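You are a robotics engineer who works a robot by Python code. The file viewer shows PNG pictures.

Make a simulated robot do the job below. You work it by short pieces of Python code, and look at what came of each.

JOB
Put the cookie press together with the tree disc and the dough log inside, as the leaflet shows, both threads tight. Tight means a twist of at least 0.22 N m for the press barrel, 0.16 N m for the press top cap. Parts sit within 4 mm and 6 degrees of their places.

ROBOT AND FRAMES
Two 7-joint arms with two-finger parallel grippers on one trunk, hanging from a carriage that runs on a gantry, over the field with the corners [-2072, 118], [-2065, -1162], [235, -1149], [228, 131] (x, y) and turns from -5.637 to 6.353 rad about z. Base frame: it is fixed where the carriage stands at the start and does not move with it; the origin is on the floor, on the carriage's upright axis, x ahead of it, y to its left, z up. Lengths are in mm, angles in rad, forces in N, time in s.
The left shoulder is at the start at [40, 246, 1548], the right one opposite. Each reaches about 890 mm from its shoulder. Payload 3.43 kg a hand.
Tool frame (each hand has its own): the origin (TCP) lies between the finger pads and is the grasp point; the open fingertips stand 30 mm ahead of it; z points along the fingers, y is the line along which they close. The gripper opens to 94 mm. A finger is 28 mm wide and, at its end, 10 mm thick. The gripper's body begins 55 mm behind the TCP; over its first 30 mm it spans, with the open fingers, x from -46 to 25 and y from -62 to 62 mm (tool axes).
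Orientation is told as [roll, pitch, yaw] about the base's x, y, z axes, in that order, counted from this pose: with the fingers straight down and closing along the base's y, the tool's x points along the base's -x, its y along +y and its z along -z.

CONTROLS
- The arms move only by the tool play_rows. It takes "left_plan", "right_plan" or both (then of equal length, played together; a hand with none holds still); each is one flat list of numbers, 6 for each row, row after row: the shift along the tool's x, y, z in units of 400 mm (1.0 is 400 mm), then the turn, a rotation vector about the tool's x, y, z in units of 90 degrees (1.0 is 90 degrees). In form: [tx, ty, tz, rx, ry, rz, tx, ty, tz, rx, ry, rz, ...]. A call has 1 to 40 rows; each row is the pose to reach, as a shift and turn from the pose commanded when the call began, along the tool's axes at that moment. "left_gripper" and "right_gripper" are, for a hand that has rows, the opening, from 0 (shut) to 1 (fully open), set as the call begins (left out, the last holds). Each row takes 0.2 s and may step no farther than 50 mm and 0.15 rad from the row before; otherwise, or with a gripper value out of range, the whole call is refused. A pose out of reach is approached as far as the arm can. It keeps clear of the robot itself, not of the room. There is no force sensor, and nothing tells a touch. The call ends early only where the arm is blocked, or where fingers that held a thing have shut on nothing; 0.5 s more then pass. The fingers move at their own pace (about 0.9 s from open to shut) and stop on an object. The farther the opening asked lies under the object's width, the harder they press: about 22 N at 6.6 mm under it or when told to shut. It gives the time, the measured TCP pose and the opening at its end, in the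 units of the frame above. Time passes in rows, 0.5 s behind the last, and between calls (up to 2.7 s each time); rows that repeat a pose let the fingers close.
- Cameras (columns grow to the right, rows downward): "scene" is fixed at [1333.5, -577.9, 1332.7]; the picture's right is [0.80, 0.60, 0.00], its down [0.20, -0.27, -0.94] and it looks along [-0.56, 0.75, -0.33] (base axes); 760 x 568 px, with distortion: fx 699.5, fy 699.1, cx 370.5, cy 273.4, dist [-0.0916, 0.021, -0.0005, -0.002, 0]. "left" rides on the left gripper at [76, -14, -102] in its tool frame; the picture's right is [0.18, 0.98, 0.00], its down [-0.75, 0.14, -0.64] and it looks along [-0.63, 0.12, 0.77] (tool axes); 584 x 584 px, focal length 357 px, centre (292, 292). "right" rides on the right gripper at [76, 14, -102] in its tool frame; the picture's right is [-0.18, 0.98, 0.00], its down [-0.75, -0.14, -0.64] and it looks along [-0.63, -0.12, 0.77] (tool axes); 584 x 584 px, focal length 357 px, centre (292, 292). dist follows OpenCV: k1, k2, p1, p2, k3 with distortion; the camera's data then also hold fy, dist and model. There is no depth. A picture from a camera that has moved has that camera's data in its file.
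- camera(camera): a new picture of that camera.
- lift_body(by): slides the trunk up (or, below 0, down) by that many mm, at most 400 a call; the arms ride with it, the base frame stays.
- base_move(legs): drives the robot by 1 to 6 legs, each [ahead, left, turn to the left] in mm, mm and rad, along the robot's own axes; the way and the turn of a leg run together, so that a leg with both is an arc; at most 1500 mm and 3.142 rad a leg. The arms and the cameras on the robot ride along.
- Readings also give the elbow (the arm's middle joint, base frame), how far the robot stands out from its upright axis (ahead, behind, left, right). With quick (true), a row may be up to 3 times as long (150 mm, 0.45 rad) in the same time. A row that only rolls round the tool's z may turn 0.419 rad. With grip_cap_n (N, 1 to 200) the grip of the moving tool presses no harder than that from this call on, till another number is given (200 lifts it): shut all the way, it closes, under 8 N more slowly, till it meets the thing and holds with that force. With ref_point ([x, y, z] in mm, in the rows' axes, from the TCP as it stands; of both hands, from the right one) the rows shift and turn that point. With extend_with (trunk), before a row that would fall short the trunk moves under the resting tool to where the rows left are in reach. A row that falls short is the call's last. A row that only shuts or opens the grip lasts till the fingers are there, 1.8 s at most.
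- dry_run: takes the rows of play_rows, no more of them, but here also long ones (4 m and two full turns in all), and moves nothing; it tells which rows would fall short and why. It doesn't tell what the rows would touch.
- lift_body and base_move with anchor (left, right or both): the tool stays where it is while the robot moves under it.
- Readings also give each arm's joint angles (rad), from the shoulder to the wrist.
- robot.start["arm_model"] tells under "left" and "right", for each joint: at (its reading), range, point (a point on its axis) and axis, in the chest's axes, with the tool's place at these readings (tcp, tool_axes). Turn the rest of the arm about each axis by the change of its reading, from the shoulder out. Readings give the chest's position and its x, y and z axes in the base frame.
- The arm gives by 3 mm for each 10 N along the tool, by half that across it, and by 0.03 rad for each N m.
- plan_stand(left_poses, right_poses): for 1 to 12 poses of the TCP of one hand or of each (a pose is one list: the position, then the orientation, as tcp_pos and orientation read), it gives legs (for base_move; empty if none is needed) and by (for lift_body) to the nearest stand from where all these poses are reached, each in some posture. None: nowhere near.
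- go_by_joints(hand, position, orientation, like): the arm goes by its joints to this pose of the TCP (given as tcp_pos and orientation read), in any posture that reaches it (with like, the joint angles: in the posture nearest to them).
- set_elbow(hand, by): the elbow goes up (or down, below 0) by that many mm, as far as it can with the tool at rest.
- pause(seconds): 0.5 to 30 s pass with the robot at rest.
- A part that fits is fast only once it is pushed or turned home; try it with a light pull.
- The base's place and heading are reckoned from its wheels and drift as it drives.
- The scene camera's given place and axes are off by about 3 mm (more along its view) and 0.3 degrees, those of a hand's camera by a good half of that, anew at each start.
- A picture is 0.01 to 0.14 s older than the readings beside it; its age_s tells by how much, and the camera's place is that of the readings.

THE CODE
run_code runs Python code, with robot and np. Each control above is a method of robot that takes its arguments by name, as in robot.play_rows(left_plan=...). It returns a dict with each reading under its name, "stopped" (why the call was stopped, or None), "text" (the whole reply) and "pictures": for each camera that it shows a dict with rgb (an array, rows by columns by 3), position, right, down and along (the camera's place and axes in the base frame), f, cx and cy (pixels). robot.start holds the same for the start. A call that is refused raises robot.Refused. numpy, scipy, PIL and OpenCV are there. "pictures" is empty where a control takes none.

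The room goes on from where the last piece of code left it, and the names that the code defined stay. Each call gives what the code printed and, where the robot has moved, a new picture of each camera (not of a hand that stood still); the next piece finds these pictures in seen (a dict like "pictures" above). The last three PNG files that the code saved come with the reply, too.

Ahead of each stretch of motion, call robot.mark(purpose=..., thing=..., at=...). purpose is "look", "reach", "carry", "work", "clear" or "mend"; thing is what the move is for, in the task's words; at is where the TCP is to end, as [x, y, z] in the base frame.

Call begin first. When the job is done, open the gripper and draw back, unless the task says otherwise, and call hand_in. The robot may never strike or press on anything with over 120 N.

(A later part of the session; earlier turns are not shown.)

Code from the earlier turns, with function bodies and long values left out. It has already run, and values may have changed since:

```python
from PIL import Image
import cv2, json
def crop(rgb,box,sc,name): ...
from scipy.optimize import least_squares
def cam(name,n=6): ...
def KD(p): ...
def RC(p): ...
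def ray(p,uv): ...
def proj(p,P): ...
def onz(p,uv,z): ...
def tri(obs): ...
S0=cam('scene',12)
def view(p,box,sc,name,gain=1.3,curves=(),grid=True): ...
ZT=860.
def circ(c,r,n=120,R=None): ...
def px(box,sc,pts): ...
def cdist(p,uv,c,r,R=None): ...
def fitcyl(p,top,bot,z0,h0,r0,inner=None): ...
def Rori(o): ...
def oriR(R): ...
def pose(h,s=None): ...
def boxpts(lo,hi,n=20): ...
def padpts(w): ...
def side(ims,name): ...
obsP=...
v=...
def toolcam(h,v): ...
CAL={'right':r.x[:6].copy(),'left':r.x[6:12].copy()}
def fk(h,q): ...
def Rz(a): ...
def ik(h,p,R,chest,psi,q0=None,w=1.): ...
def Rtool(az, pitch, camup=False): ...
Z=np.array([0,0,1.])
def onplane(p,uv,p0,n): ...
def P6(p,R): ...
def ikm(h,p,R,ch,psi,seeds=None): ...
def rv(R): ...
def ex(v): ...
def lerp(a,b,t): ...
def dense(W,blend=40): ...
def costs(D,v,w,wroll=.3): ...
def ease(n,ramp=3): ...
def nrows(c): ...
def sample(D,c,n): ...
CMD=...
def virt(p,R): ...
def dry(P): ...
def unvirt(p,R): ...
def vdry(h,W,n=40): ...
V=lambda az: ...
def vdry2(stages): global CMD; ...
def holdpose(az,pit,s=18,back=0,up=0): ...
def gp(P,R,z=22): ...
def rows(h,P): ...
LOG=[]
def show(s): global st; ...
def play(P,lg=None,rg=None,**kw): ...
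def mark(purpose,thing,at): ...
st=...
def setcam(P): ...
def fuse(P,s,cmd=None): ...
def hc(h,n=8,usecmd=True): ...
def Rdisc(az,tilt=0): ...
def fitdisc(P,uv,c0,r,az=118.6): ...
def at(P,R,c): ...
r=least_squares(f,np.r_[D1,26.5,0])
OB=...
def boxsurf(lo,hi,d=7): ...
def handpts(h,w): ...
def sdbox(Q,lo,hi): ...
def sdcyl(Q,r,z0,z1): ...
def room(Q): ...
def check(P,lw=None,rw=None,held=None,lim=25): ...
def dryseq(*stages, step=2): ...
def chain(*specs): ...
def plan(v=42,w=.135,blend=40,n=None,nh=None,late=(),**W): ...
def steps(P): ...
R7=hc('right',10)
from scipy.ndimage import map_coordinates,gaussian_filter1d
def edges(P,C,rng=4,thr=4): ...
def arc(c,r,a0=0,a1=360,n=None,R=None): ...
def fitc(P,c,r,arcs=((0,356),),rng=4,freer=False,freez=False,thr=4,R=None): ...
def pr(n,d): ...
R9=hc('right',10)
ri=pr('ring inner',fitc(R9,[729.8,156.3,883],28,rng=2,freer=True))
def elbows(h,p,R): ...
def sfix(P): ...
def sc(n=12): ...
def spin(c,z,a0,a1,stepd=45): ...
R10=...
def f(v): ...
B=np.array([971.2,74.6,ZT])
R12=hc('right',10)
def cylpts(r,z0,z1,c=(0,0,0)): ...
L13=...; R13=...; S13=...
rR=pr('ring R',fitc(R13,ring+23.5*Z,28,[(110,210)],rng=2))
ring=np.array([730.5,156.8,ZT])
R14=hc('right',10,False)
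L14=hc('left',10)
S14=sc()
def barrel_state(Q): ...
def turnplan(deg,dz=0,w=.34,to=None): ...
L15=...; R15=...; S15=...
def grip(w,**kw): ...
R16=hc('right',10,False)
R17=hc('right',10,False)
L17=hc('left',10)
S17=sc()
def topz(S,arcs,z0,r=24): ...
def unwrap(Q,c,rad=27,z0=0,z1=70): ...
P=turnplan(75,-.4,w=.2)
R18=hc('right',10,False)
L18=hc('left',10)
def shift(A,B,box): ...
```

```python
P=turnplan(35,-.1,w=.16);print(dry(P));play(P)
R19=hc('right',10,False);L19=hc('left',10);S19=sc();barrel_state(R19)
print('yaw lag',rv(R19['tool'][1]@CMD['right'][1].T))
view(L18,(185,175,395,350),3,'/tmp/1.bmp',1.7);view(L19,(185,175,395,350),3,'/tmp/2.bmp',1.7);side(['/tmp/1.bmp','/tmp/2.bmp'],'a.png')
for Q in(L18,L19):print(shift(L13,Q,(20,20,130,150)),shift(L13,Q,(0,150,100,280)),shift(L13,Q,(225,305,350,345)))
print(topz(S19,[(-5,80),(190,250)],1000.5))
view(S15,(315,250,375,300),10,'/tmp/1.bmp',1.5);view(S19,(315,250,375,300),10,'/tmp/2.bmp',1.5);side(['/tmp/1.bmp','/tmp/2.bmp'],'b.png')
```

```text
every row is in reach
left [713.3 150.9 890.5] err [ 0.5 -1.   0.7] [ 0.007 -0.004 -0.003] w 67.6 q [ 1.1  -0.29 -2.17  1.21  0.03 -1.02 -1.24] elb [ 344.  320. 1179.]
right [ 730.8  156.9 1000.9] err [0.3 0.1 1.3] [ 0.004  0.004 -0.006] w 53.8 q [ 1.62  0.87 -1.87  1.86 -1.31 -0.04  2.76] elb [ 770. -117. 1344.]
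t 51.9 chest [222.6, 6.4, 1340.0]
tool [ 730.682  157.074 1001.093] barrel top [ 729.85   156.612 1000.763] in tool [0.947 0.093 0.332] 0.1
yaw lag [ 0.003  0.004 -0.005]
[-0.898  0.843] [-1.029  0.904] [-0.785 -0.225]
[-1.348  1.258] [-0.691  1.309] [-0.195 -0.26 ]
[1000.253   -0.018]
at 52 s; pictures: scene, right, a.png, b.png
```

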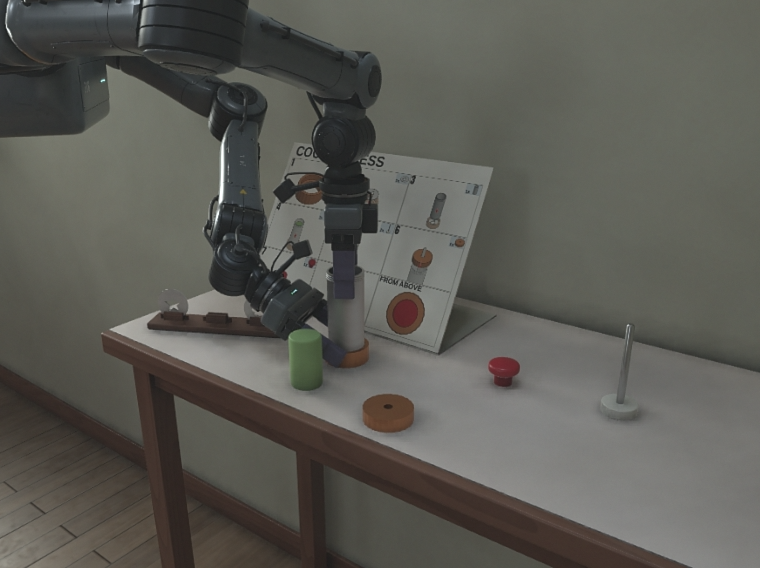

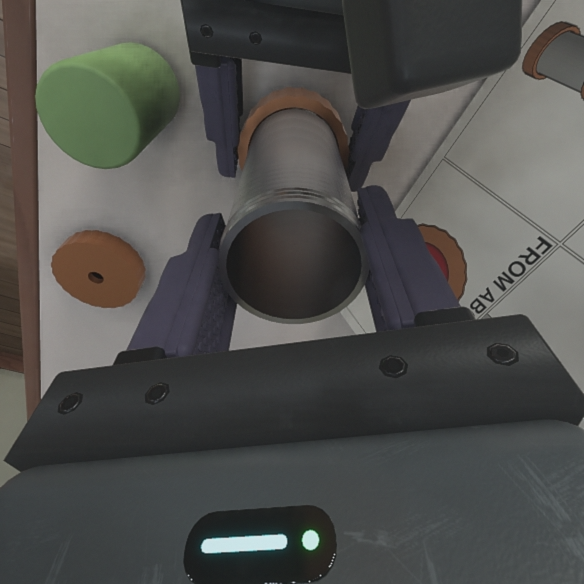

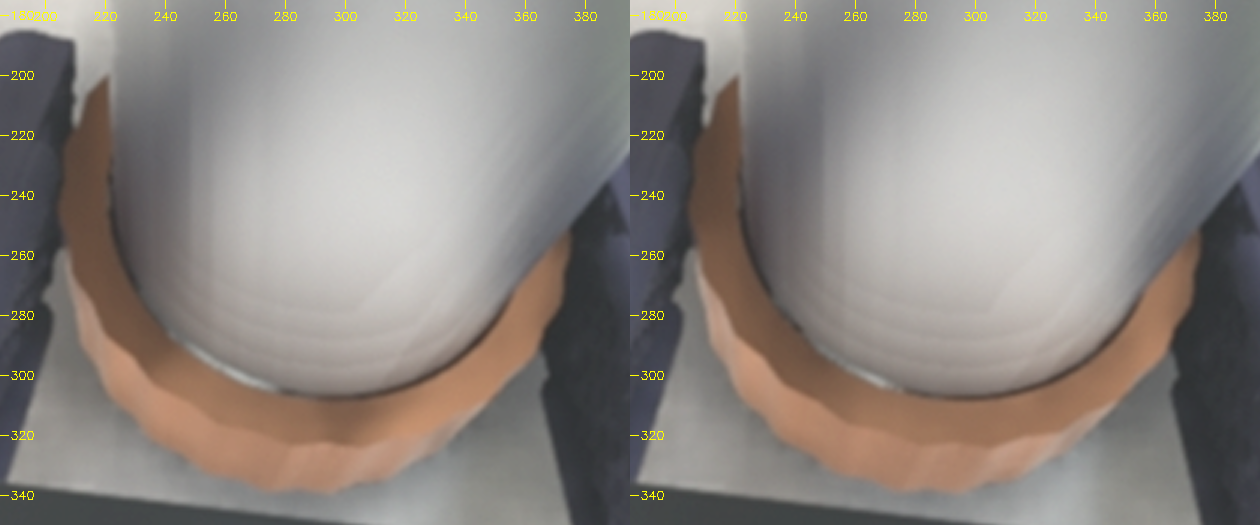

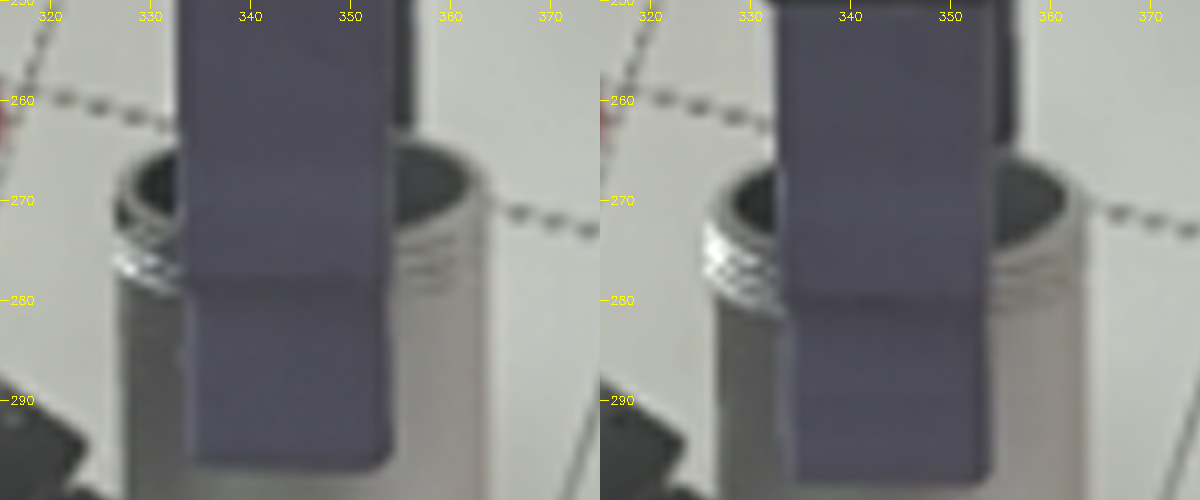

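```python
def lagreport(tag):
    Q=hc('right',10,False);Lq=hc('left',10);Sq=sc();PICS[tag]=(Q,Lq,Sq)
    print('yaw lag',rv(Q['tool'][1]@CMD['right'][1].T),'left view',shift(L13,Lq,(20,20,130,150)),shift(L13,Lq,(0,150,100,280)),'ring',shift(L13,Lq,(225,305,350,345)));return Q
PICS={}
grip(65)
P=turnplan(-240,to=np.r_[730.1,156.6,999.8],w=.40);print(dry(P));play(P)
grip(0);barrel_state(lagreport('b0'))
play(turnplan(110,-1,w=.25));barrel_state(lagreport('b1'))
```

```text
left [713.1 151.2 890.3] err [ 0.3 -0.7  0.5] [ 0.003 -0.009 -0.004] w 67.6 q [ 1.1  -0.29 -2.17  1.21  0.04 -1.02 -1.24] elb [ 344.  320. 1179.]
right [ 730.7  156.7 1000.8] err [ 0.2 -0.1  1.2] [-0.006 -0.002  0.003] w 64.7 q [ 1.62  0.86 -1.87  1.85 -1.32 -0.04  2.76] elb [ 771. -116. 1342.]
t 52.6 chest [222.6, 6.3, 1340.0]
every row is in reach
left [713.1 151.2 890.3] err [ 0.3 -0.7  0.5] [ 0.003 -0.004 -0.001] w 67.6 q [ 1.1  -0.29 -2.17  1.21  0.04 -1.02 -1.24] elb [ 344.  320. 1179.]
right [730.6 156.1 999.4] err [ 0.5 -0.5 -0.4] [-0.001 -0.001  0.001] w 64.7 q [ 1.83  0.8  -2.18  1.88 -1.12  0.05 -1.36] elb [ 764.  -99. 1389.]
t 55.7 chest [222.6, 6.4, 1340.2]
left [713.1 151.2 890.3] err [ 0.3 -0.7  0.5] [ 0.003 -0.004 -0.001] w 67.6 q [ 1.1  -0.29 -2.17  1.21  0.04 -1.02 -1.24] elb [ 344.  320. 1179.]
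right [730.4 156.2 999.3] err [ 0.3 -0.4 -0.5] [-0.001 -0.     0.001] w 53.5 q [ 1.83  0.8  -2.18  1.88 -1.12  0.05 -1.36] elb [ 764.  -99. 1389.]
t 56.6 chest [222.6, 6.4, 1340.2]
yaw lag [ 0.    -0.     0.001] left view [-0.21   0.184] [-0.275  0.262] ring [-0.866  0.097]
tool [730.395 157.578 999.897] barrel top [730.359 158.067 999.834] in tool [0.49  0.008 0.063] 0.1
left [713.1 151.1 890.4] err [ 0.3 -0.8  0.6] [ 0.004 -0.005 -0.013] w 67.6 q [ 1.1  -0.29 -2.18  1.21  0.04 -1.02 -1.24] elb [ 345.  323. 1179.]
right [731.8 156.4 998. ] err [ 1.7 -0.2 -0.8] [ 0.003 -0.001  0.009] w 53.5 q [ 1.69  0.85 -1.98  1.87 -1.25 -0.01  0.51] elb [ 769. -112. 1358.]
t 59.0 chest [222.4, 6.8, 1338.7]
yaw lag [ 0.002 -0.001  0.009] left view [-3.282  1.966] [-1.657  2.687] ring [-0.05   0.337]
tool [731.565 156.222 998.153] barrel top [732.103 156.021 998.243] in tool [ 0.572  0.061 -0.09 ] 0.11
at 59 s; pictures: scene, right
```

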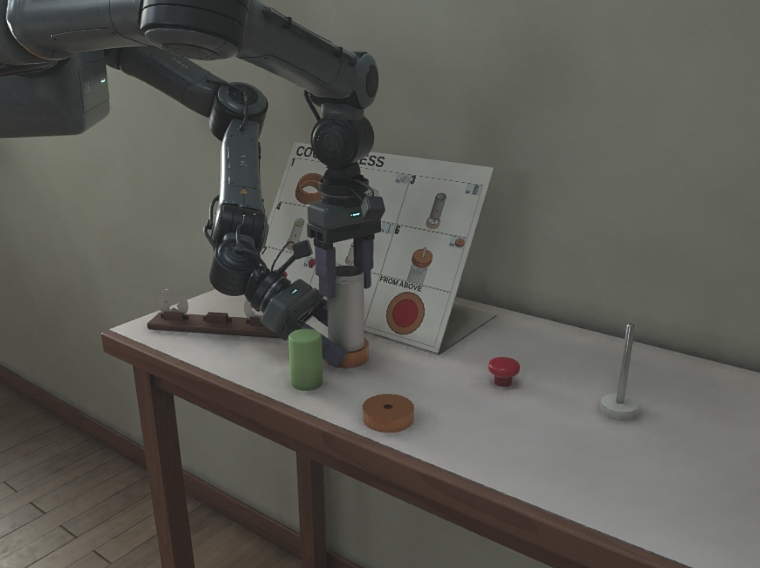

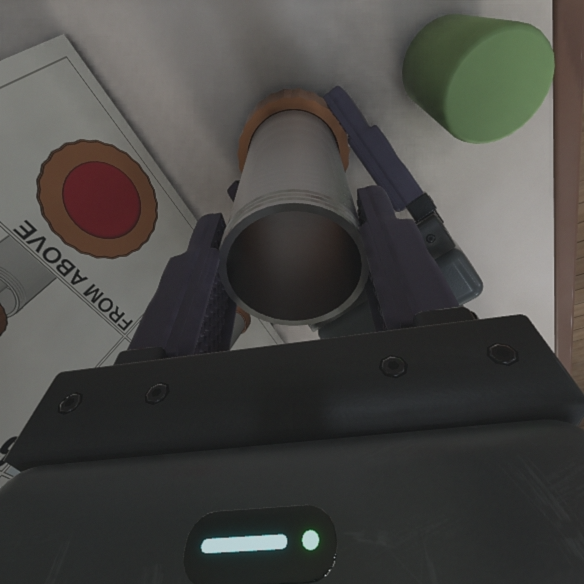

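```python
play(turnplan(15,0,w=.08),rg=0,grip_cap_n=16);barrel_state(lagreport('b2'))
view(PICS['b0'][1],(185,175,395,350),3,'/tmp/1.bmp',1.7);view(PICS['b2'][1],(185,175,395,350),3,'/tmp/2.bmp',1.7);side(['/tmp/1.bmp','/tmp/2.bmp'],'a.png')
```

```text
left [713.2 152.3 889.6] err [ 0.4  0.4 -0.2] [ 0.002 -0.005 -0.025] w 66.4 q [ 1.11 -0.28 -2.18  1.22  0.04 -1.01 -1.24] elb [ 346.  325. 1182.]
right [732.1 156.3 998. ] err [ 2.  -0.3 -0.8] [-0.001 -0.003  0.026] w 53.5 q [ 1.67  0.86 -1.94  1.87 -1.27 -0.03  0.75] elb [ 771. -110. 1353.]
t 60.5 chest [222.4, 6.8, 1338.7]
yaw lag [-0.    -0.004  0.026] left view [-6.434  2.287] [-3.674  3.816] ring [-2.598 -1.436]
tool [731.799 156.697 998.388] barrel top [732.082 156.518 998.282] in tool [0.334 0.022 0.108] 0.1
at 60 s; pictures: scene, right, a.png
```

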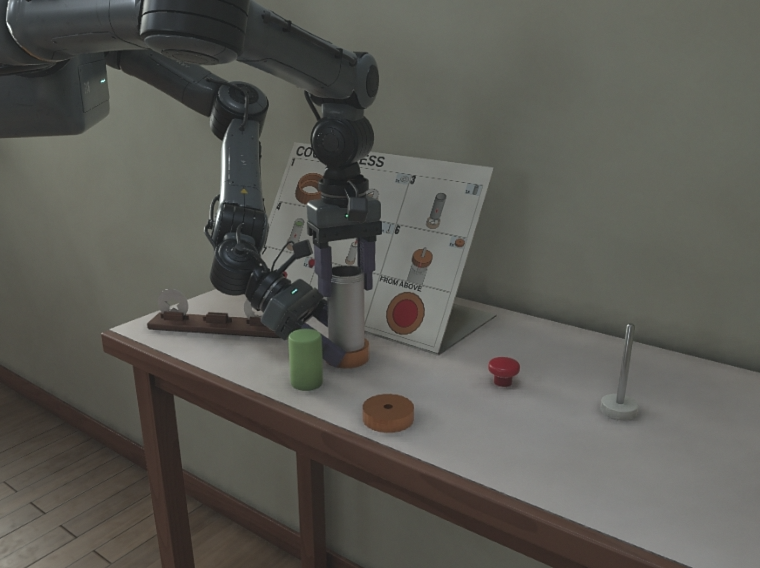

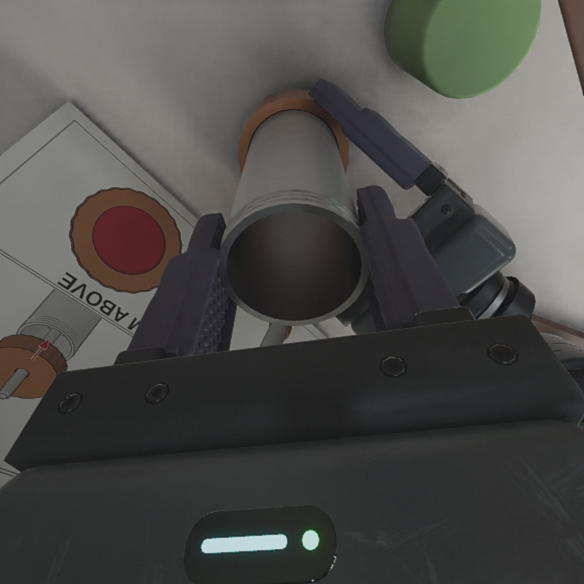

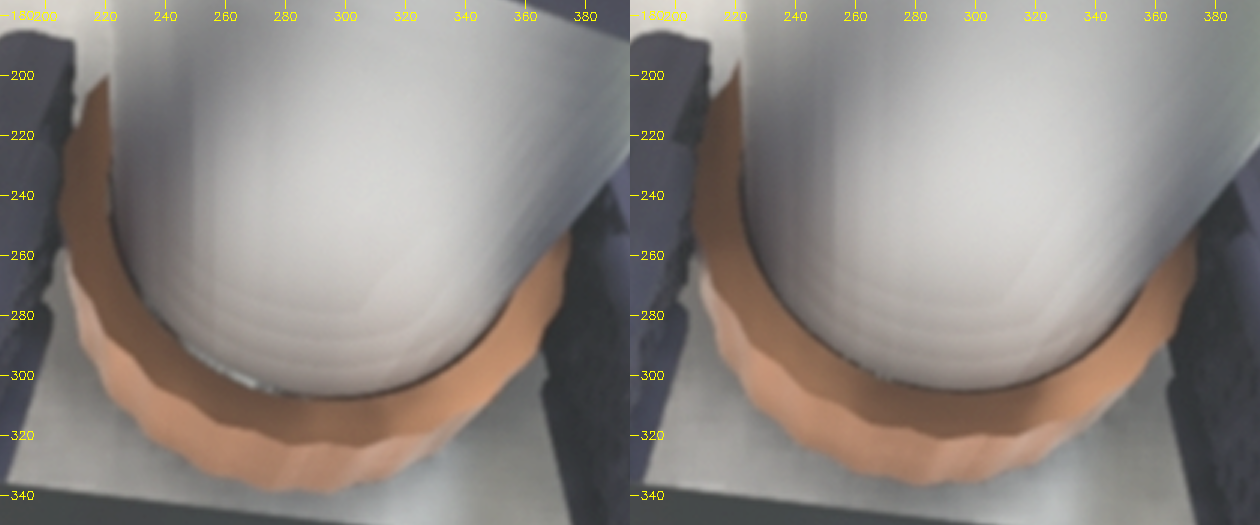

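```python
mark('clear','press barrel',CMD['right'][0]);grip(66)
Q=lagreport('b3');barrel_state(Q);print('S',pr('mouth S',fitc(PICS['b3'][2],ring+138.5*Z,24,[(-100,10),(70,180)],rng=2))['c'])
def greenmask(P):
    im=P['rgb'].astype(float);return (im[...,1]-.5*(im[...,0]+im[...,2]))/(im.sum(2)+20)
def silh(P,score,thr,seed):
    from skimage import measure
    return None
def contour(score,thr,seed,up=4):
    s=cv2.resize(score.astype(np.float32),None,fx=up,fy=up,interpolation=cv2.INTER_LINEAR)
    cs=cv2.findContours((s>thr).astype(np.uint8),cv2.RETR_EXTERNAL,cv2.CHAIN_APPROX_NONE)[0]
    c=max(cs,key=lambda c:cv2.pointPolygonTest(c,(float(seed[0]*up),float(seed[1]*up)),True))[:,0]
    return ((c+.5)/up-.5)[::8]
def hulldist(P,E,pts):
    H=cv2.convexHull(proj(P,pts).astype(np.float32),returnPoints=False)[:,0];H=proj(P,pts)[H];t=np.roll(H,-1,0)-H;n=np.c_[t[:,1],-t[:,0]];n/=np.linalg.norm(n,axis=1)[:,None]
    return ((E[:,None]-H[None])*n[None]).sum(2).max(1)
def logpts(c,r,h): return np.vstack([circ([c[0],c[1],c[2]+z],r-d,90) for z,d in((0,2),(.6,.6),(2,0),(h-2,0),(h-.6,.6),(h,2))])
views=[R15,R19,PICS['b1'][0],PICS['b3'][0],PICS['b0'][0]];Es=[]
for P in views:
    uv=proj(P,OB['dough'][0]+40*Z)
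    if not(0<uv[0]<584 and 0<uv[1]<200):continue
    E=contour(greenmask(P),.045,uv);E=E[(E.min(1)>2)&(E.max(1)<581)];Es.append((P,E))
s=least_squares(lambda v:np.concatenate([hulldist(P,E,logpts([v[0],v[1],ZT],v[2],v[3])) for P,E in Es]),[735.8,60.5,22.3,73],loss='cauchy',f_scale=1.5);print(len(Es),s.x,np.median(np.abs(s.fun)))
for P in(R15,R19,R14,R13):
    h=fitc(P,[881,53,878],6,rng=4,freer=True);print('cap hole',h['c'],h['r'],h['res'])
```

```text
left [713.4 152.7 889.5] err [ 0.6  0.8 -0.3] [ 0.004 -0.004  0.001] w 66.4 q [ 1.1  -0.29 -2.17  1.21  0.03 -1.03 -1.24] elb [ 343.  320. 1180.]
right [732.1 156.5 998. ] err [ 2.  -0.1 -0.8] [ 0.001 -0.004  0.   ] w 65.4 q [ 1.67  0.86 -1.94  1.87 -1.27 -0.03  0.77] elb [ 771. -110. 1353.]
t 61.3 chest [222.4, 6.9, 1338.7]
yaw lag [ 0.001 -0.005  0.001] left view [ 0.574 -0.62 ] [ 0.192 -0.635] ring [-1.97  -1.266]
tool [731.283 156.308 998.686] barrel top [732.053 156.668 998.562] in tool [ 0.487 -0.696  0.128] 0.09
mouth S {'c': array([730.175, 158.976, 998.5  ]), 'r': np.float64(24.0), 'res': 0.1, 'n': 54}
S [730.175 158.976 998.5  ]
4 [737.236  59.943  22.433  71.929] 0.5393334886528276
cap hole [882.713  53.58  878.   ] 5.8 0.1
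cap hole [882.567  53.512 878.   ] 5.8 0.09
cap hole [882.932  53.017 878.   ] 5.69 0.08
cap hole [882.895  53.378 878.   ] 5.69 0.09
at 61 s; pictures: scene, right
```

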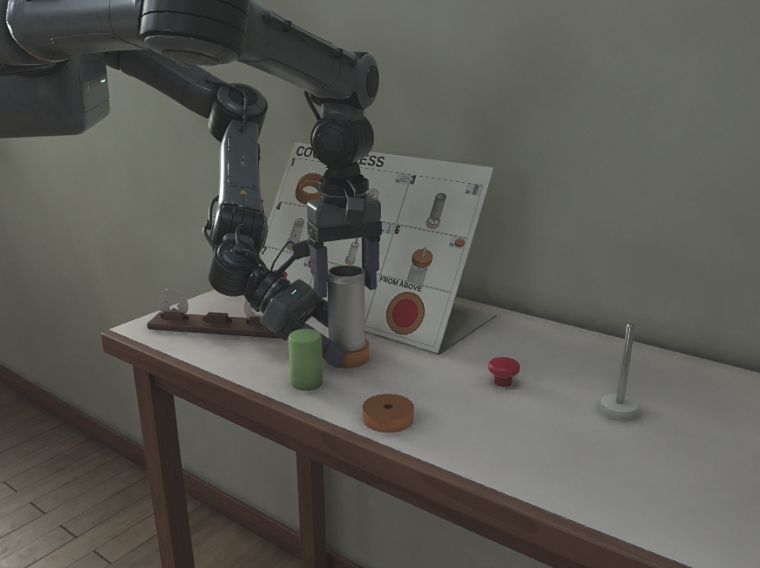

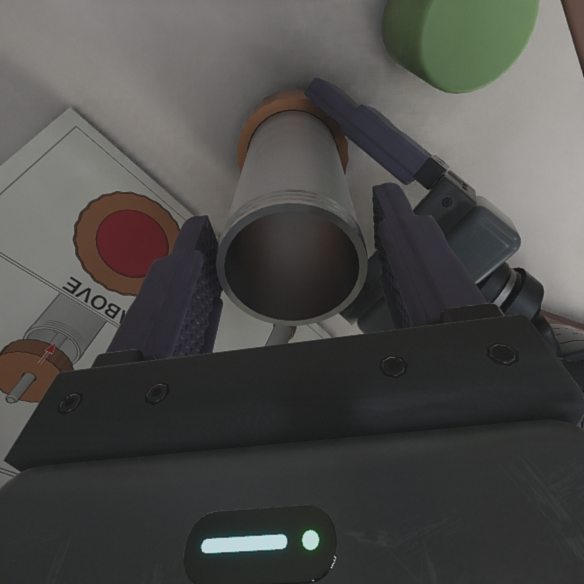

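```python
ring=np.array([731.4,157.3,ZT]);OB['ring'][0]=ring;OB['barrel']=[ring,27.6,138.7]
DO=np.array([736.9,60.1,ZT]);OB['dough']=[DO,22.5,72];OB['cap'][0]=np.array([882.7,53.3,ZT])
A=dict(v=32,blend=[28,35],right=[(ring+200*Z,V(146)),(DO+200*Z,V(118)),(DO+87*Z,V(115))])
Ps=chain(A,dict(right=[(DO+250*Z,V(115)),(ring+250*Z,V(115)),(ring+171*Z,V(115))]))
check(Ps[0],lim=40);t=dry(Ps[0]);print(t);dryseq(*Ps);print([(p-ring).round() for p,R in Ps[0]['right']])
if t.startswith('every'):
    mark('reach','dough log',DO+87*Z)
    play(Ps[0])
    R20=hc('right',10);S20=sc()
    E=contour(greenmask(R20),.045,proj(R20,DO+40*Z))
    s=least_squares(lambda v:hulldist(R20,E,logpts([v[0],v[1],ZT],v[2],v[3])),[735.8,60.5,22.3,73],loss='cauchy',f_scale=.7);p,R=R20['tool'];print(s.x,np.median(np.abs(s.fun)),R.T@(np.r_[s.x[:2],932]-p))
```

```text
11 rows; {('right', 'dough'): (10.2, 11), ('right', 'barrel'): (4.0, 1), ('hands',): (23.3, 11)}
every row is in reach
every row is in reach
[array([ -1.,  -1., 149.]), array([ -1.,  -0., 168.]), array([  0.,  -9., 195.]), array([  2., -32., 200.]), array([  3., -56., 200.]), array([  5., -81., 197.]), array([  5., -96., 174.]), array([  6., -97., 145.]), array([  6., -97., 116.]), array([  6., -97.,  97.]), array([  6., -97.,  87.])]
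left [713.2 152.3 889.5] err [ 0.4  0.4 -0.3] [ 0.004 -0.004 -0.001] w 66.4 q [ 1.09 -0.28 -2.16  1.21  0.05 -1.02 -1.27] elb [ 342.  321. 1177.]
right [737.3  60.6 946. ] err [ 0.4  0.5 -1. ] [ 0.001 -0.003 -0.004] w 65.4 q [ 1.66  1.09 -2.12  2.   -1.12 -0.15  1.25] elb [ 763. -192. 1340.]
t 64.0 chest [222.4, 5.3, 1339.6]
[736.078  62.075  22.526  72.441] 0.365680540661526 [-2.042  0.192 14.545]
at 64 s; pictures: scene, right
```

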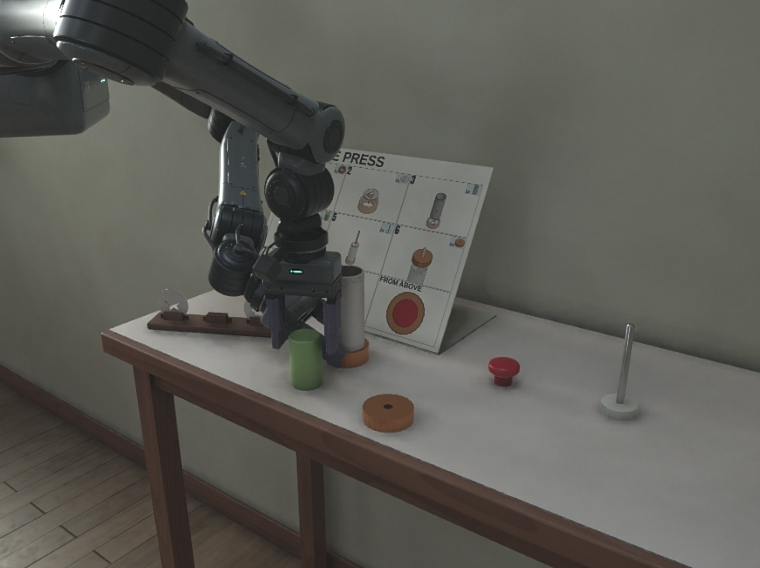

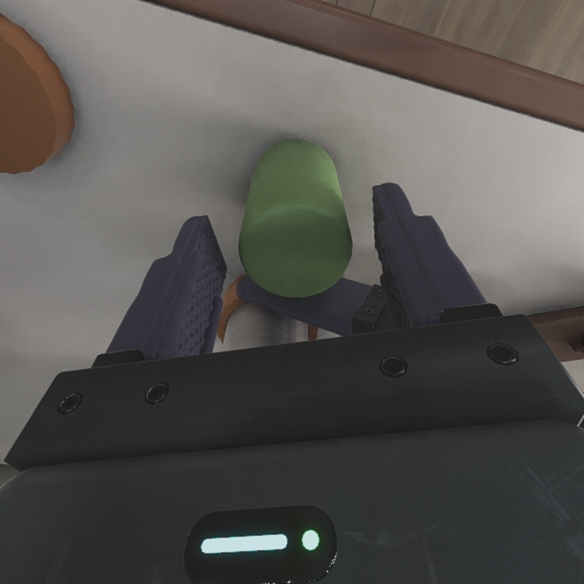

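```python
VW={'R7':R7,'R9':R9,'R10':R10,'R12':R12,'R13':R13,'R14':R14,'R15':R15,'R16':R16,'R17':R17,'R18':R18,'R19':R19,'b0':PICS['b0'][0],'b1':PICS['b1'][0],'b2':PICS['b2'][0],'b3':PICS['b3'][0],'R20':R20}
def redmask(P):
    im=P['rgb'].astype(float);return (im[...,0]-2*im[...,1]+im[...,2])/(im.sum(2)+20)
RL=ex([np.pi/2-.51,0,0])
c0=onplane(S0,(405,312.5),[416,247,860],RL[:,2]);print(c0)
obs=[]
for k in('R13','R14','R16','R17','b1','b2','b3','b0'):
    P=VW[k];uv=proj(P,c0)
    E=contour(redmask(P),.3,uv);cc=onplane(P,E,[416,247,860],RL[:,2]);m=cc.mean(0);rr=np.linalg.norm(cc-m,axis=1)
    d=fitc(P,m,rr.mean(),rng=2.5,freer=True,R=RL);print(k,d['c'],d['r'],d['res'],d['n'])
    if d['res']<.25:obs.append((k,'red',d['E'][::4]))
for k in('R7','R13','R14','R15','R16','R19'):
    d=fitc(VW[k],[882,53.4,878],5.8,rng=3.5,freer=True);print(k,d['c'],d['r'],d['res']);obs.append((k,'hole',d['E'][::6]))
for k in('R7','R9','R15','R17','R18','R19','b0','b1','b3','R20'):
    P=VW[k];uv=proj(P,DO+10*Z)
    if not(0<uv[0]<584 and 0<uv[1]<200):continue
    E=contour(greenmask(P),.045,uv);E=E[(E.min(1)>2)&(E.max(1)<581)];obs.append((k,'dough',E[::8]))
obs.append(('R9','ring',ri['E'][::4]));obs.append(('R13','ring',rR['E'][::2]))
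obs.append(('R10','bar',fitc(R10,B+124.5*Z,24,rng=2)['E'][::4]));obs.append(('R12','bar',fitc(R12,B+124.5*Z,24,[(-40,100),(160,260)],rng=3)['E'][::3]))
keys=sorted({o[0] for o in obs})
def mkcam(tool,cal,dv):
    p=tool[0]+dv[:3];R=ex(dv[3:])@tool[1];c=toolcam('right',cal);M=RC(c)@R.T
    return dict(position=p+R@c['position'],right=M[0],down=M[1],along=M[2],f=356.8,cx=291.5,cy=291.5)
def res(o,v):
    k,t,E=o;i=keys.index(k);P=mkcam(VW[k]['tool'],v[:6],v[33+6*i:39+6*i])
    if t=='red':return cdist(P,E,v[6:9],v[9],RL)/.3
    if t=='hole':return cdist(P,E,v[10:13],v[13])/.3
    if t=='dough':return (hulldist(P,E,logpts(v[14:17],v[17],v[18]))-v[19])/.6
    if t=='ring':return cdist(P,E,v[20:23],v[23])/.4
    if t=='bar':return cdist(P,E,v[24:27],v[27])/.3
def prior(v):
    pts=np.array([[x*v[28],y*v[29],v[30]] for y in(-1,1) for x in(1,-1)])
    return np.r_[((proj(toolcam('right',v[:6]),pts)-obsP['right'])/.5).ravel(),v[:3]/1.2,v[3:6]/.004,(v[30]-30)/.5,v[31:33],v[19]/.5,(v[16]-860)/.7,(v[33:].reshape(-1,6)/[.45,.45,.45,.0012,.0012,.0012]).ravel()]
v=np.r_[CAL['right'],c0,24,882.7,53.3,878,5.8,DO,22.4,72,0,730.3,156.7,883.5,28,B+124.5*Z,24,14,47.8,30,0,0,np.zeros(6*len(keys))]
for it in range(5):
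    r0=[res(o,v) for o in obs]+[prior(v)];J=np.zeros((sum(map(len,r0)),len(v)));off=np.cumsum([0]+list(map(len,r0)))
    for j in range(len(v)):
        h_=1e-4 if(3<=j<6 or(j>=33 and(j-33)%6>=3))else .02;w=v.copy();w[j]+=h_
        for n_,o in enumerate(obs):
            if j>=33 and keys[(j-33)//6]!=o[0]:continue
            J[off[n_]:off[n_+1],j]=(res(o,w)-r0[n_])/h_
        J[off[-2]:,j]=(prior(w)-r0[-1])/h_
    r=np.concatenate(r0);W=1/np.sqrt(1+(r/(2 if it>1 else 8))**2);W[off[-2]:]=1
    v=v-np.linalg.lstsq(J*W[:,None],r*W,rcond=None)[0]
sd=np.sqrt(np.diag(np.linalg.inv(J.T@J)))
print(np.median(np.abs(r)),'cal',v[:3],v[3:6]*1000,'sd',sd[:3],sd[3:6]*1000,'old',CAL['right']);print(v[6:33]);print((v[33:].reshape(-1,6)*[1,1,1,1e3,1e3,1e3]).std(0))
```

```text
[758.721 270.665 902.307]
R13 [754.614 272.551 905.678] 5.53 0.0 0
R14 [764.078 268.857 899.074] 13.57 0.0 0
R16 [764.512 269.998 901.116] 14.86 0.0 0
code31:4: RuntimeWarning: invalid value encountered in divide
  uv=proj(P,C);t=np.gradient(uv,axis=0);t/=np.linalg.norm(t,axis=1)[:,None];n=np.c_[t[:,1],-t[:,0]]
R17 [759.414 269.623 900.444] 0.0 0.0 0
b1 [762.109 268.842 898.077] 21.77 0.08 33
b2 [761.953 270.484 901.984] 14.96 0.0 0
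b3 [888.021 251.313 897.651] 142.46 0.04 4
Traceback (most recent call last):
  File "code51", line 10, in <module>
    E=contour(redmask(P),.3,uv);cc=onplane(P,E,[416,247,860],RL[:,2]);m=cc.mean(0);rr=np.linalg.norm(cc-m,axis=1)
  File "code49", line 12, in contour
    c=max(cs,key=lambda c:cv2.pointPolygonTest(c,(float(seed[0]*up),float(seed[1]*up)),True))[:,0]
      ~~~^^^^^^^^^^^^^^^^^^^^^^^^^^^^^^^^^^^^^^^^^^^^^^^^^^^^^^^^^^^^^^^^^^^^^^^^^^^^^^^^^^^^
ValueError: max() iterable argument is empty
at 64 s; pictures: none, as the robot has not moved
```

```python
obs=[]
for k in('R13','R14','R16','R17','b1','b2','b3'):
    P=VW[k];d=fitc(P,[762.1,268.85,898.1],21.8,rng=4.5,freer=True,R=RL,thr=3);print(k,d['c'],d['r'],d['res'],d['n'])
    if d['res']<.25:obs.append((k,'red',d['E'][::4]))
c0=np.array([762.1,268.85,898.1])
for k in('R7','R13','R14','R15','R16','R19'):
    d=fitc(VW[k],[882,53.4,878],5.8,rng=3.5,freer=True);print(k,d['c'],d['r'],d['res'],d['n'])
    if d['res']<.2 and d['n']>60:obs.append((k,'hole',d['E'][::6]))
for k in('R7','R9','R15','R17','R18','R19','b0','b1','b3','R20'):
    P=VW[k];uv=proj(P,DO+10*Z)
    if not(0<uv[0]<584 and 0<uv[1]<200):continue
    E=contour(greenmask(P),.045,uv);E=E[(E.min(1)>2)&(E.max(1)<581)];obs.append((k,'dough',E[::8]))
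obs.append(('R9','ring',ri['E'][::4]))
obs.append(('R10','bar',fitc(R10,B+124.5*Z,24,rng=2)['E'][::4]));obs.append(('R12','bar',fitc(R12,B+124.5*Z,24,[(-40,100),(160,260)],rng=3)['E'][::3]))
keys=sorted({o[0] for o in obs})
def mkcam(tool,cal,dv):
    p=tool[0]+dv[:3];R=ex(dv[3:])@tool[1];c=toolcam('right',cal);M=RC(c)@R.T
    return dict(position=p+R@c['position'],right=M[0],down=M[1],along=M[2],f=356.8,cx=291.5,cy=291.5)
def res(o,v):
    k,t,E=o;i=keys.index(k);P=mkcam(VW[k]['tool'],v[:6],v[33+6*i:39+6*i])
    if t=='red':return cdist(P,E,v[6:9],v[9],RL)/.3
    if t=='hole':return cdist(P,E,v[10:13],v[13])/.3
    if t=='dough':return (hulldist(P,E,logpts(v[14:17],v[17],v[18]))-v[19])/.6
    if t=='ring':return cdist(P,E,v[20:23],v[23])/.4
    if t=='bar':return cdist(P,E,v[24:27],v[27])/.3
def prior(v):
    pts=np.array([[x*v[28],y*v[29],v[30]] for y in(-1,1) for x in(1,-1)])
    return np.r_[((proj(toolcam('right',v[:6]),pts)-obsP['right'])/.5).ravel(),v[:3]/1.2,v[3:6]/.004,(v[30]-30)/.5,v[31:33],v[19]/.5,(v[16]-860)/.7,(v[33:].reshape(-1,6)/[.45,.45,.45,.0012,.0012,.0012]).ravel()]
v=np.r_[CAL['right'],c0,21.8,882.7,53.3,878,5.8,DO,22.4,72,0,730.3,156.7,883.5,28,B+124.5*Z,24,14,47.8,30,0,0,np.zeros(6*len(keys))]
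for it in range(5):
    r0=[res(o,v) for o in obs]+[prior(v)];J=np.zeros((sum(map(len,r0)),len(v)));off=np.cumsum([0]+list(map(len,r0)))
    for j in range(len(v)):
        h_=1e-4 if(3<=j<6 or(j>=33 and(j-33)%6>=3))else .02;w=v.copy();w[j]+=h_
        for n_,o in enumerate(obs):
            if j>=33 and keys[(j-33)//6]!=o[0]:continue
            J[off[n_]:off[n_+1],j]=(res(o,w)-r0[n_])/h_
        J[off[-2]:,j]=(prior(w)-r0[-1])/h_
    r=np.concatenate(r0);W=1/np.sqrt(1+(r/(2 if it>1 else 8))**2);W[off[-2]:]=1
    v=v-np.linalg.lstsq(J*W[:,None],r*W,rcond=None)[0]
sd=np.sqrt(np.diag(np.linalg.inv(J.T@J)))
print(np.median(np.abs(r)),'cal',v[:3],v[3:6]*1000,'sd',sd[:3],sd[3:6]*1000,'old',CAL['right']);print(v[6:33]);print((v[33:].reshape(-1,6)*[1,1,1,1e3,1e3,1e3]).std(0))
```

```text
R13 [765.115 268.458 898.1  ] 23.4 0.1 89
R14 [765.665 268.046 898.1  ] 23.4 0.11 89
R16 [764.963 268.073 898.1  ] 23.54 0.2 89
R17 [759.94 271.8  898.1 ] 23.47 0.14 72
b1 [762.107 269.544 898.1  ] 23.31 0.1 89
b2 [762.235 270.47  898.1  ] 23.31 0.11 89
b3 [761.683 270.411 898.1  ] 23.37 0.1 78
R7 [880.416  53.722 878.   ] 5.78 0.1 89
R13 [882.9    53.377 878.   ] 5.69 0.1 89
R14 [882.932  53.02  878.   ] 5.69 0.1 89
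R15 [882.71   53.581 878.   ] 5.8 0.1 89
R16 [925.441  30.93  878.   ] 56.07 0.24 12
R19 [882.564  53.506 878.   ] 5.8 0.09 89
0.3746164989742499 cal [-0.71  -0.031  1.002] [3.096 1.127 2.143] sd [0.422 0.247 0.663] [1.004 1.125 1.456] old [ 0.074 -0.34  -0.272  0.002 -0.    -0.001]
[ 762.297  265.454  903.919   22.595  881.064   53.674  877.976    5.76   736.41    60.858  861.046   22.05    71.362    0.343  720.486  148.399
 1013.304    5.147  971.173   74.752  983.23    23.976   13.787   47.447   30.324   -0.      -0.   ]
[0.519 0.256 0.414 0.445 0.49  0.521]
at 64 s; pictures: none, as the robot has not moved
```

```python
CAL['right']=v[:6].copy()
for P in VW.values():setcam(P)
for k in('R14','R15','R17','R19','b0','b1','b2','b3'):barrel_state(VW[k])
grip(0,grip_cap_n=10)
R21=hc('right',10)
def dough_in_tool(Q):
    E=contour(greenmask(Q),.045,(295,230));tc=toolcam('right',CAL['right'])
    s=least_squares(lambda v:np.r_[hulldist(tc,E,logpts([0,0,0],22.1,71.6)@ex([v[3],v[4],0]).T+v[:3])-.35,v[3:]*30],[-1,0,15,0,0],loss='cauchy',f_scale=.7)
    b=s.x[:3]+ex([s.x[3],s.x[4],0])@[0,0,71.6];print('dough top',s.x,'bottom',b);return b
dough_in_tool(R20);db=dough_in_tool(R21)
if 42<st['right_grip_width']<46:
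    OB.pop('dough');ring=np.array([731.3,157.2,ZT])
    tgt=at(ring+143*Z,V(115),db)
    P=plan(v=32,blend=[22,22],right=[(np.r_[CMD['right'][0][:2],tgt[0][2]+14],V(115)),(tgt[0]+14*Z,V(115)),tgt])
    check(P,held=cylpts(22.2,15,87,[db[0],db[1],0]),lim=30);t=dry(P);print(t)
    if t.startswith('every'):
        mark('carry','dough log',ring+171*Z);play(P)
        R22=hc('right',10);S22=sc();db=dough_in_tool(R22)
```

```text
tool [ 730.751  156.618 1004.837] barrel top [ 731.003  156.541 1003.353] in tool [-0.26  -0.032  1.484] 0.09
tool [ 730.692  157.586 1002.519] barrel top [ 730.904  157.715 1001.194] in tool [-0.252 -0.017  1.324] 0.08
tool [ 729.865  157.763 1002.054] barrel top [ 730.271  157.37  1000.485] in tool [0.558 0.078 1.57 ] 0.1
tool [ 730.682  157.074 1001.093] barrel top [ 727.498  156.12  1005.206] in tool [ 3.169  1.05  -4.102] 0.25
tool [730.395 157.578 999.897] barrel top [730.364 157.445 998.411] in tool [-0.129 -0.042  1.486] 0.11
tool [731.565 156.222 998.153] barrel top [731.51  156.221 996.813] in tool [-0.053  0.018  1.34 ] 0.11
tool [731.799 156.697 998.388] barrel top [731.559 156.867 996.83 ] in tool [-0.297 -0.032  1.557] 0.1
tool [731.283 156.308 998.686] barrel top [731.543 157.02  997.129] in tool [-0.136 -0.741  1.559] 0.1
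left [713.2 152.2 889.5] err [ 0.4  0.3 -0.3] [ 0.004 -0.004 -0.001] w 66.4 q [ 1.09 -0.28 -2.16  1.21  0.05 -1.02 -1.27] elb [ 342.  321. 1177.]
right [737.   60.5 945.9] err [ 0.1  0.4 -1.1] [ 0.002 -0.004 -0.004] w 43.6 q [ 1.66  1.09 -2.12  2.   -1.12 -0.15  1.25] elb [ 763. -192. 1340.]
t 65.9 chest [222.4, 5.2, 1339.6]
dough top [-1.868  0.122 14.253 -0.006  0.003] bottom [-1.654  0.549 85.852]
dough top [-2.377 -0.596 14.748 -0.012  0.01 ] bottom [-1.657  0.235 86.34 ]
10 rows; {('right', 'barrel'): (23.5, 1), ('hands',): (23.3, 1), ('held', 'table'): (10.6, 1), ('held', 'barrel'): (3.6, 10), ('held', 'left'): (21.5, 3)}
every row is in reach
left [713.2 152.2 889.5] err [ 0.4  0.3 -0.3] [ 0.003 -0.004 -0.002] w 66.4 q [ 1.09 -0.28 -2.16  1.21  0.05 -1.02 -1.27] elb [ 342.  321. 1177.]
right [ 731.3  156.5 1089.3] err [-0.9  0.7 -0. ] [-0.001 -0.002 -0.004] w 43.5 q [ 2.02  0.83 -2.13  1.95 -1.26  0.2   1.46] elb [ 761. -119. 1432.]
t 68.2 chest [222.3, 5.2, 1340.0]
dough top [-3.283 -0.837 15.674 -0.018  0.034] bottom [-0.852  0.46  87.221]
at 68 s; pictures: scene, right
```

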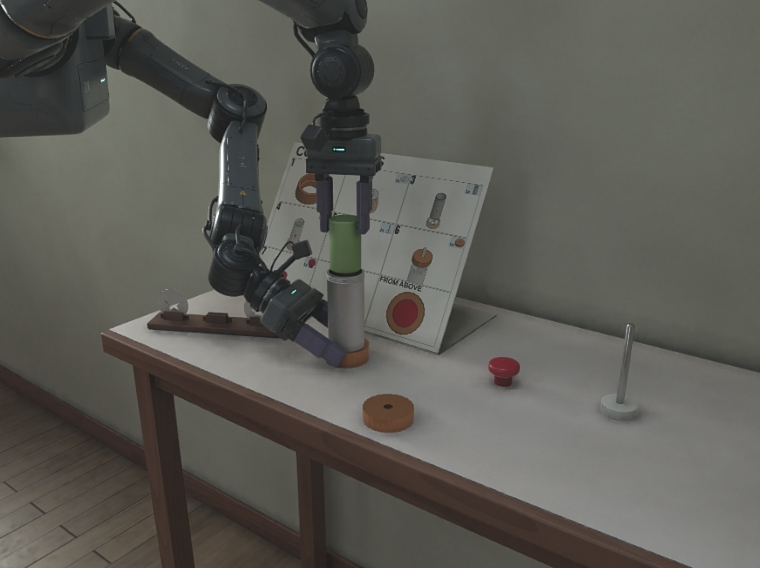

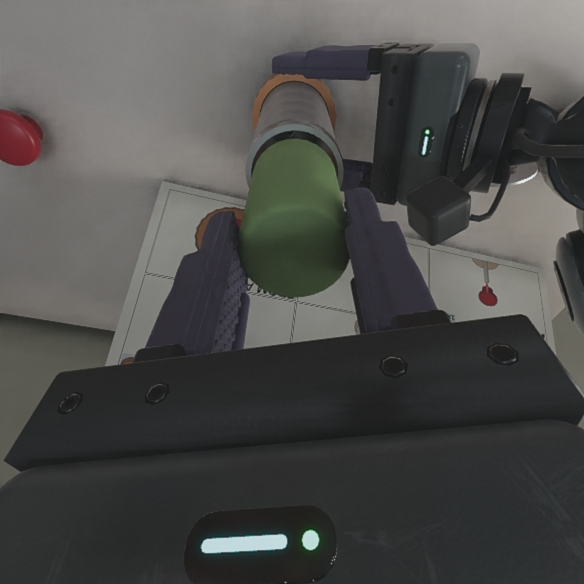

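```python
p,R=R22['tool']
m=pr('mouth',fitc(R22,ring+137.5*Z,24,[(215,350)],rng=2.5))
b=pr('dough bottom',fitc(R22,p+R@[-1.6,.3,84.5],22.1,[(215,350)],rng=2.5))
t=pr('dough top',fitc(R22,p+R@[-1.6,.3,16],22.1,[(50,160)],rng=2.5))
view(R22,(225,105,365,305),5,'a.png',1.6,[m['E'],b['E'],t['E']])
view(S22,(305,200,390,300),9,'b.png',1.5)
```

```text
mouth {'c': array([731.37 , 157.481, 997.5  ]), 'r': np.float64(24.0), 'res': 0.09, 'n': 33}
dough bottom {'c': array([ 731.606,  157.293, 1005.177]), 'r': np.float64(22.1), 'res': 0.19, 'n': 33}
dough top {'c': array([ 731.419,  158.607, 1073.677]), 'r': np.float64(22.1), 'res': 0.15, 'n': 26}
at 68 s; pictures: a.png, b.png
```

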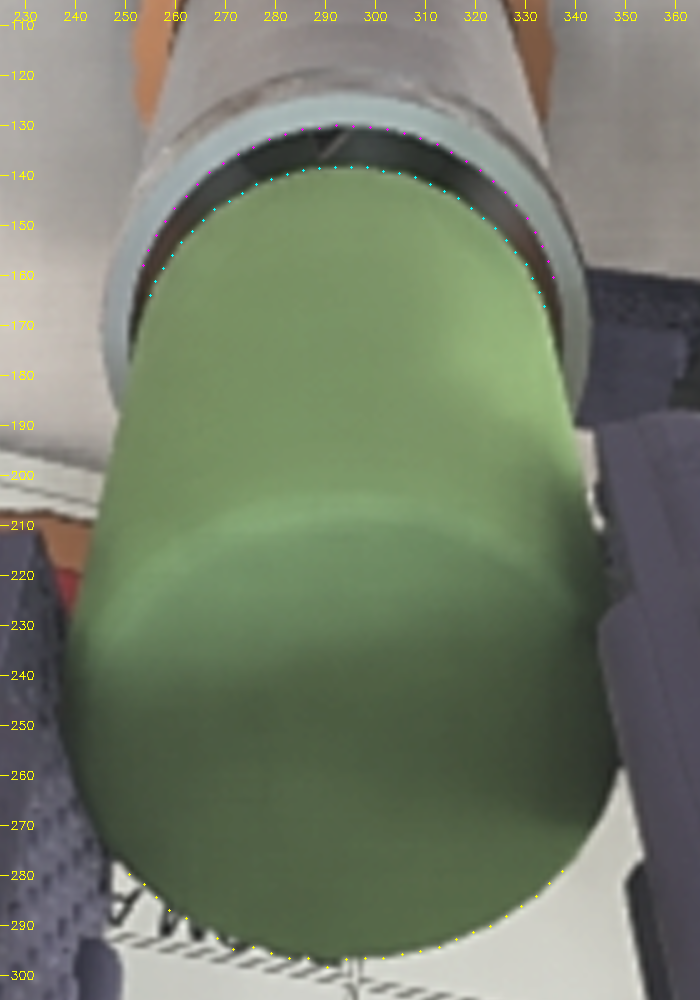

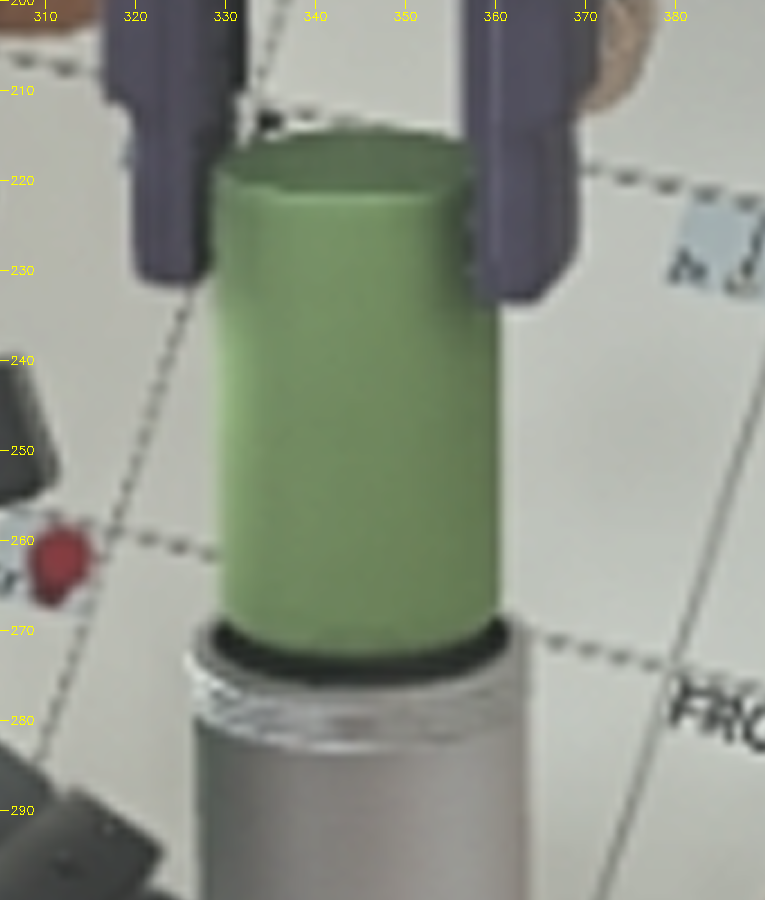

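```python
p,R=CMD['right']
play(plan(v=14,right=[(np.r_[p[:2]+[-.1,-.3],1031],R)]))
if abs(st['right_tcp_pos'][2]-1031)<2.5:
    mark('clear','dough log',CMD['right'][0]);grip(56)
R23=hc('right',10);S23=sc()
m=pr('mouth',fitc(R23,ring+137.5*Z,24,rng=3,freez=True))
view(R23,(215,125,375,305),5.5,'a.png',2.2,[m['E'],arc(np.r_[m['c'][:2],945],21,40,190)])
```

```text
left [713.2 152.2 889.5] err [ 0.4  0.3 -0.3] [ 0.003 -0.004 -0.002] w 66.4 q [ 1.09 -0.28 -2.16  1.21  0.05 -1.02 -1.27] elb [ 342.  321. 1177.]
right [ 732.7  155.1 1029.8] err [ 0.6 -0.4 -1.2] [ 0.001 -0.003 -0.004] w 43.5 q [ 1.92  0.81 -2.18  1.92 -1.16  0.1   1.45] elb [ 764. -109. 1409.]
t 70.1 chest [222.3, 5.2, 1339.9]
left [713.2 152.2 889.5] err [ 0.4  0.3 -0.3] [ 0.004 -0.004 -0.001] w 66.4 q [ 1.09 -0.28 -2.16  1.21  0.05 -1.02 -1.27] elb [ 342.  321. 1177.]
right [ 732.7  155.3 1029.9] err [ 0.6 -0.2 -1.1] [ 0.001 -0.003 -0.004] w 55.7 q [ 1.91  0.81 -2.18  1.92 -1.16  0.1   1.45] elb [ 764. -109. 1409.]
t 70.8 chest [222.4, 5.2, 1340.0]
mouth {'c': array([730.411, 157.241, 996.834]), 'r': np.float64(24.0), 'res': 0.1, 'n': 89}
at 71 s; pictures: scene, right, a.png
```

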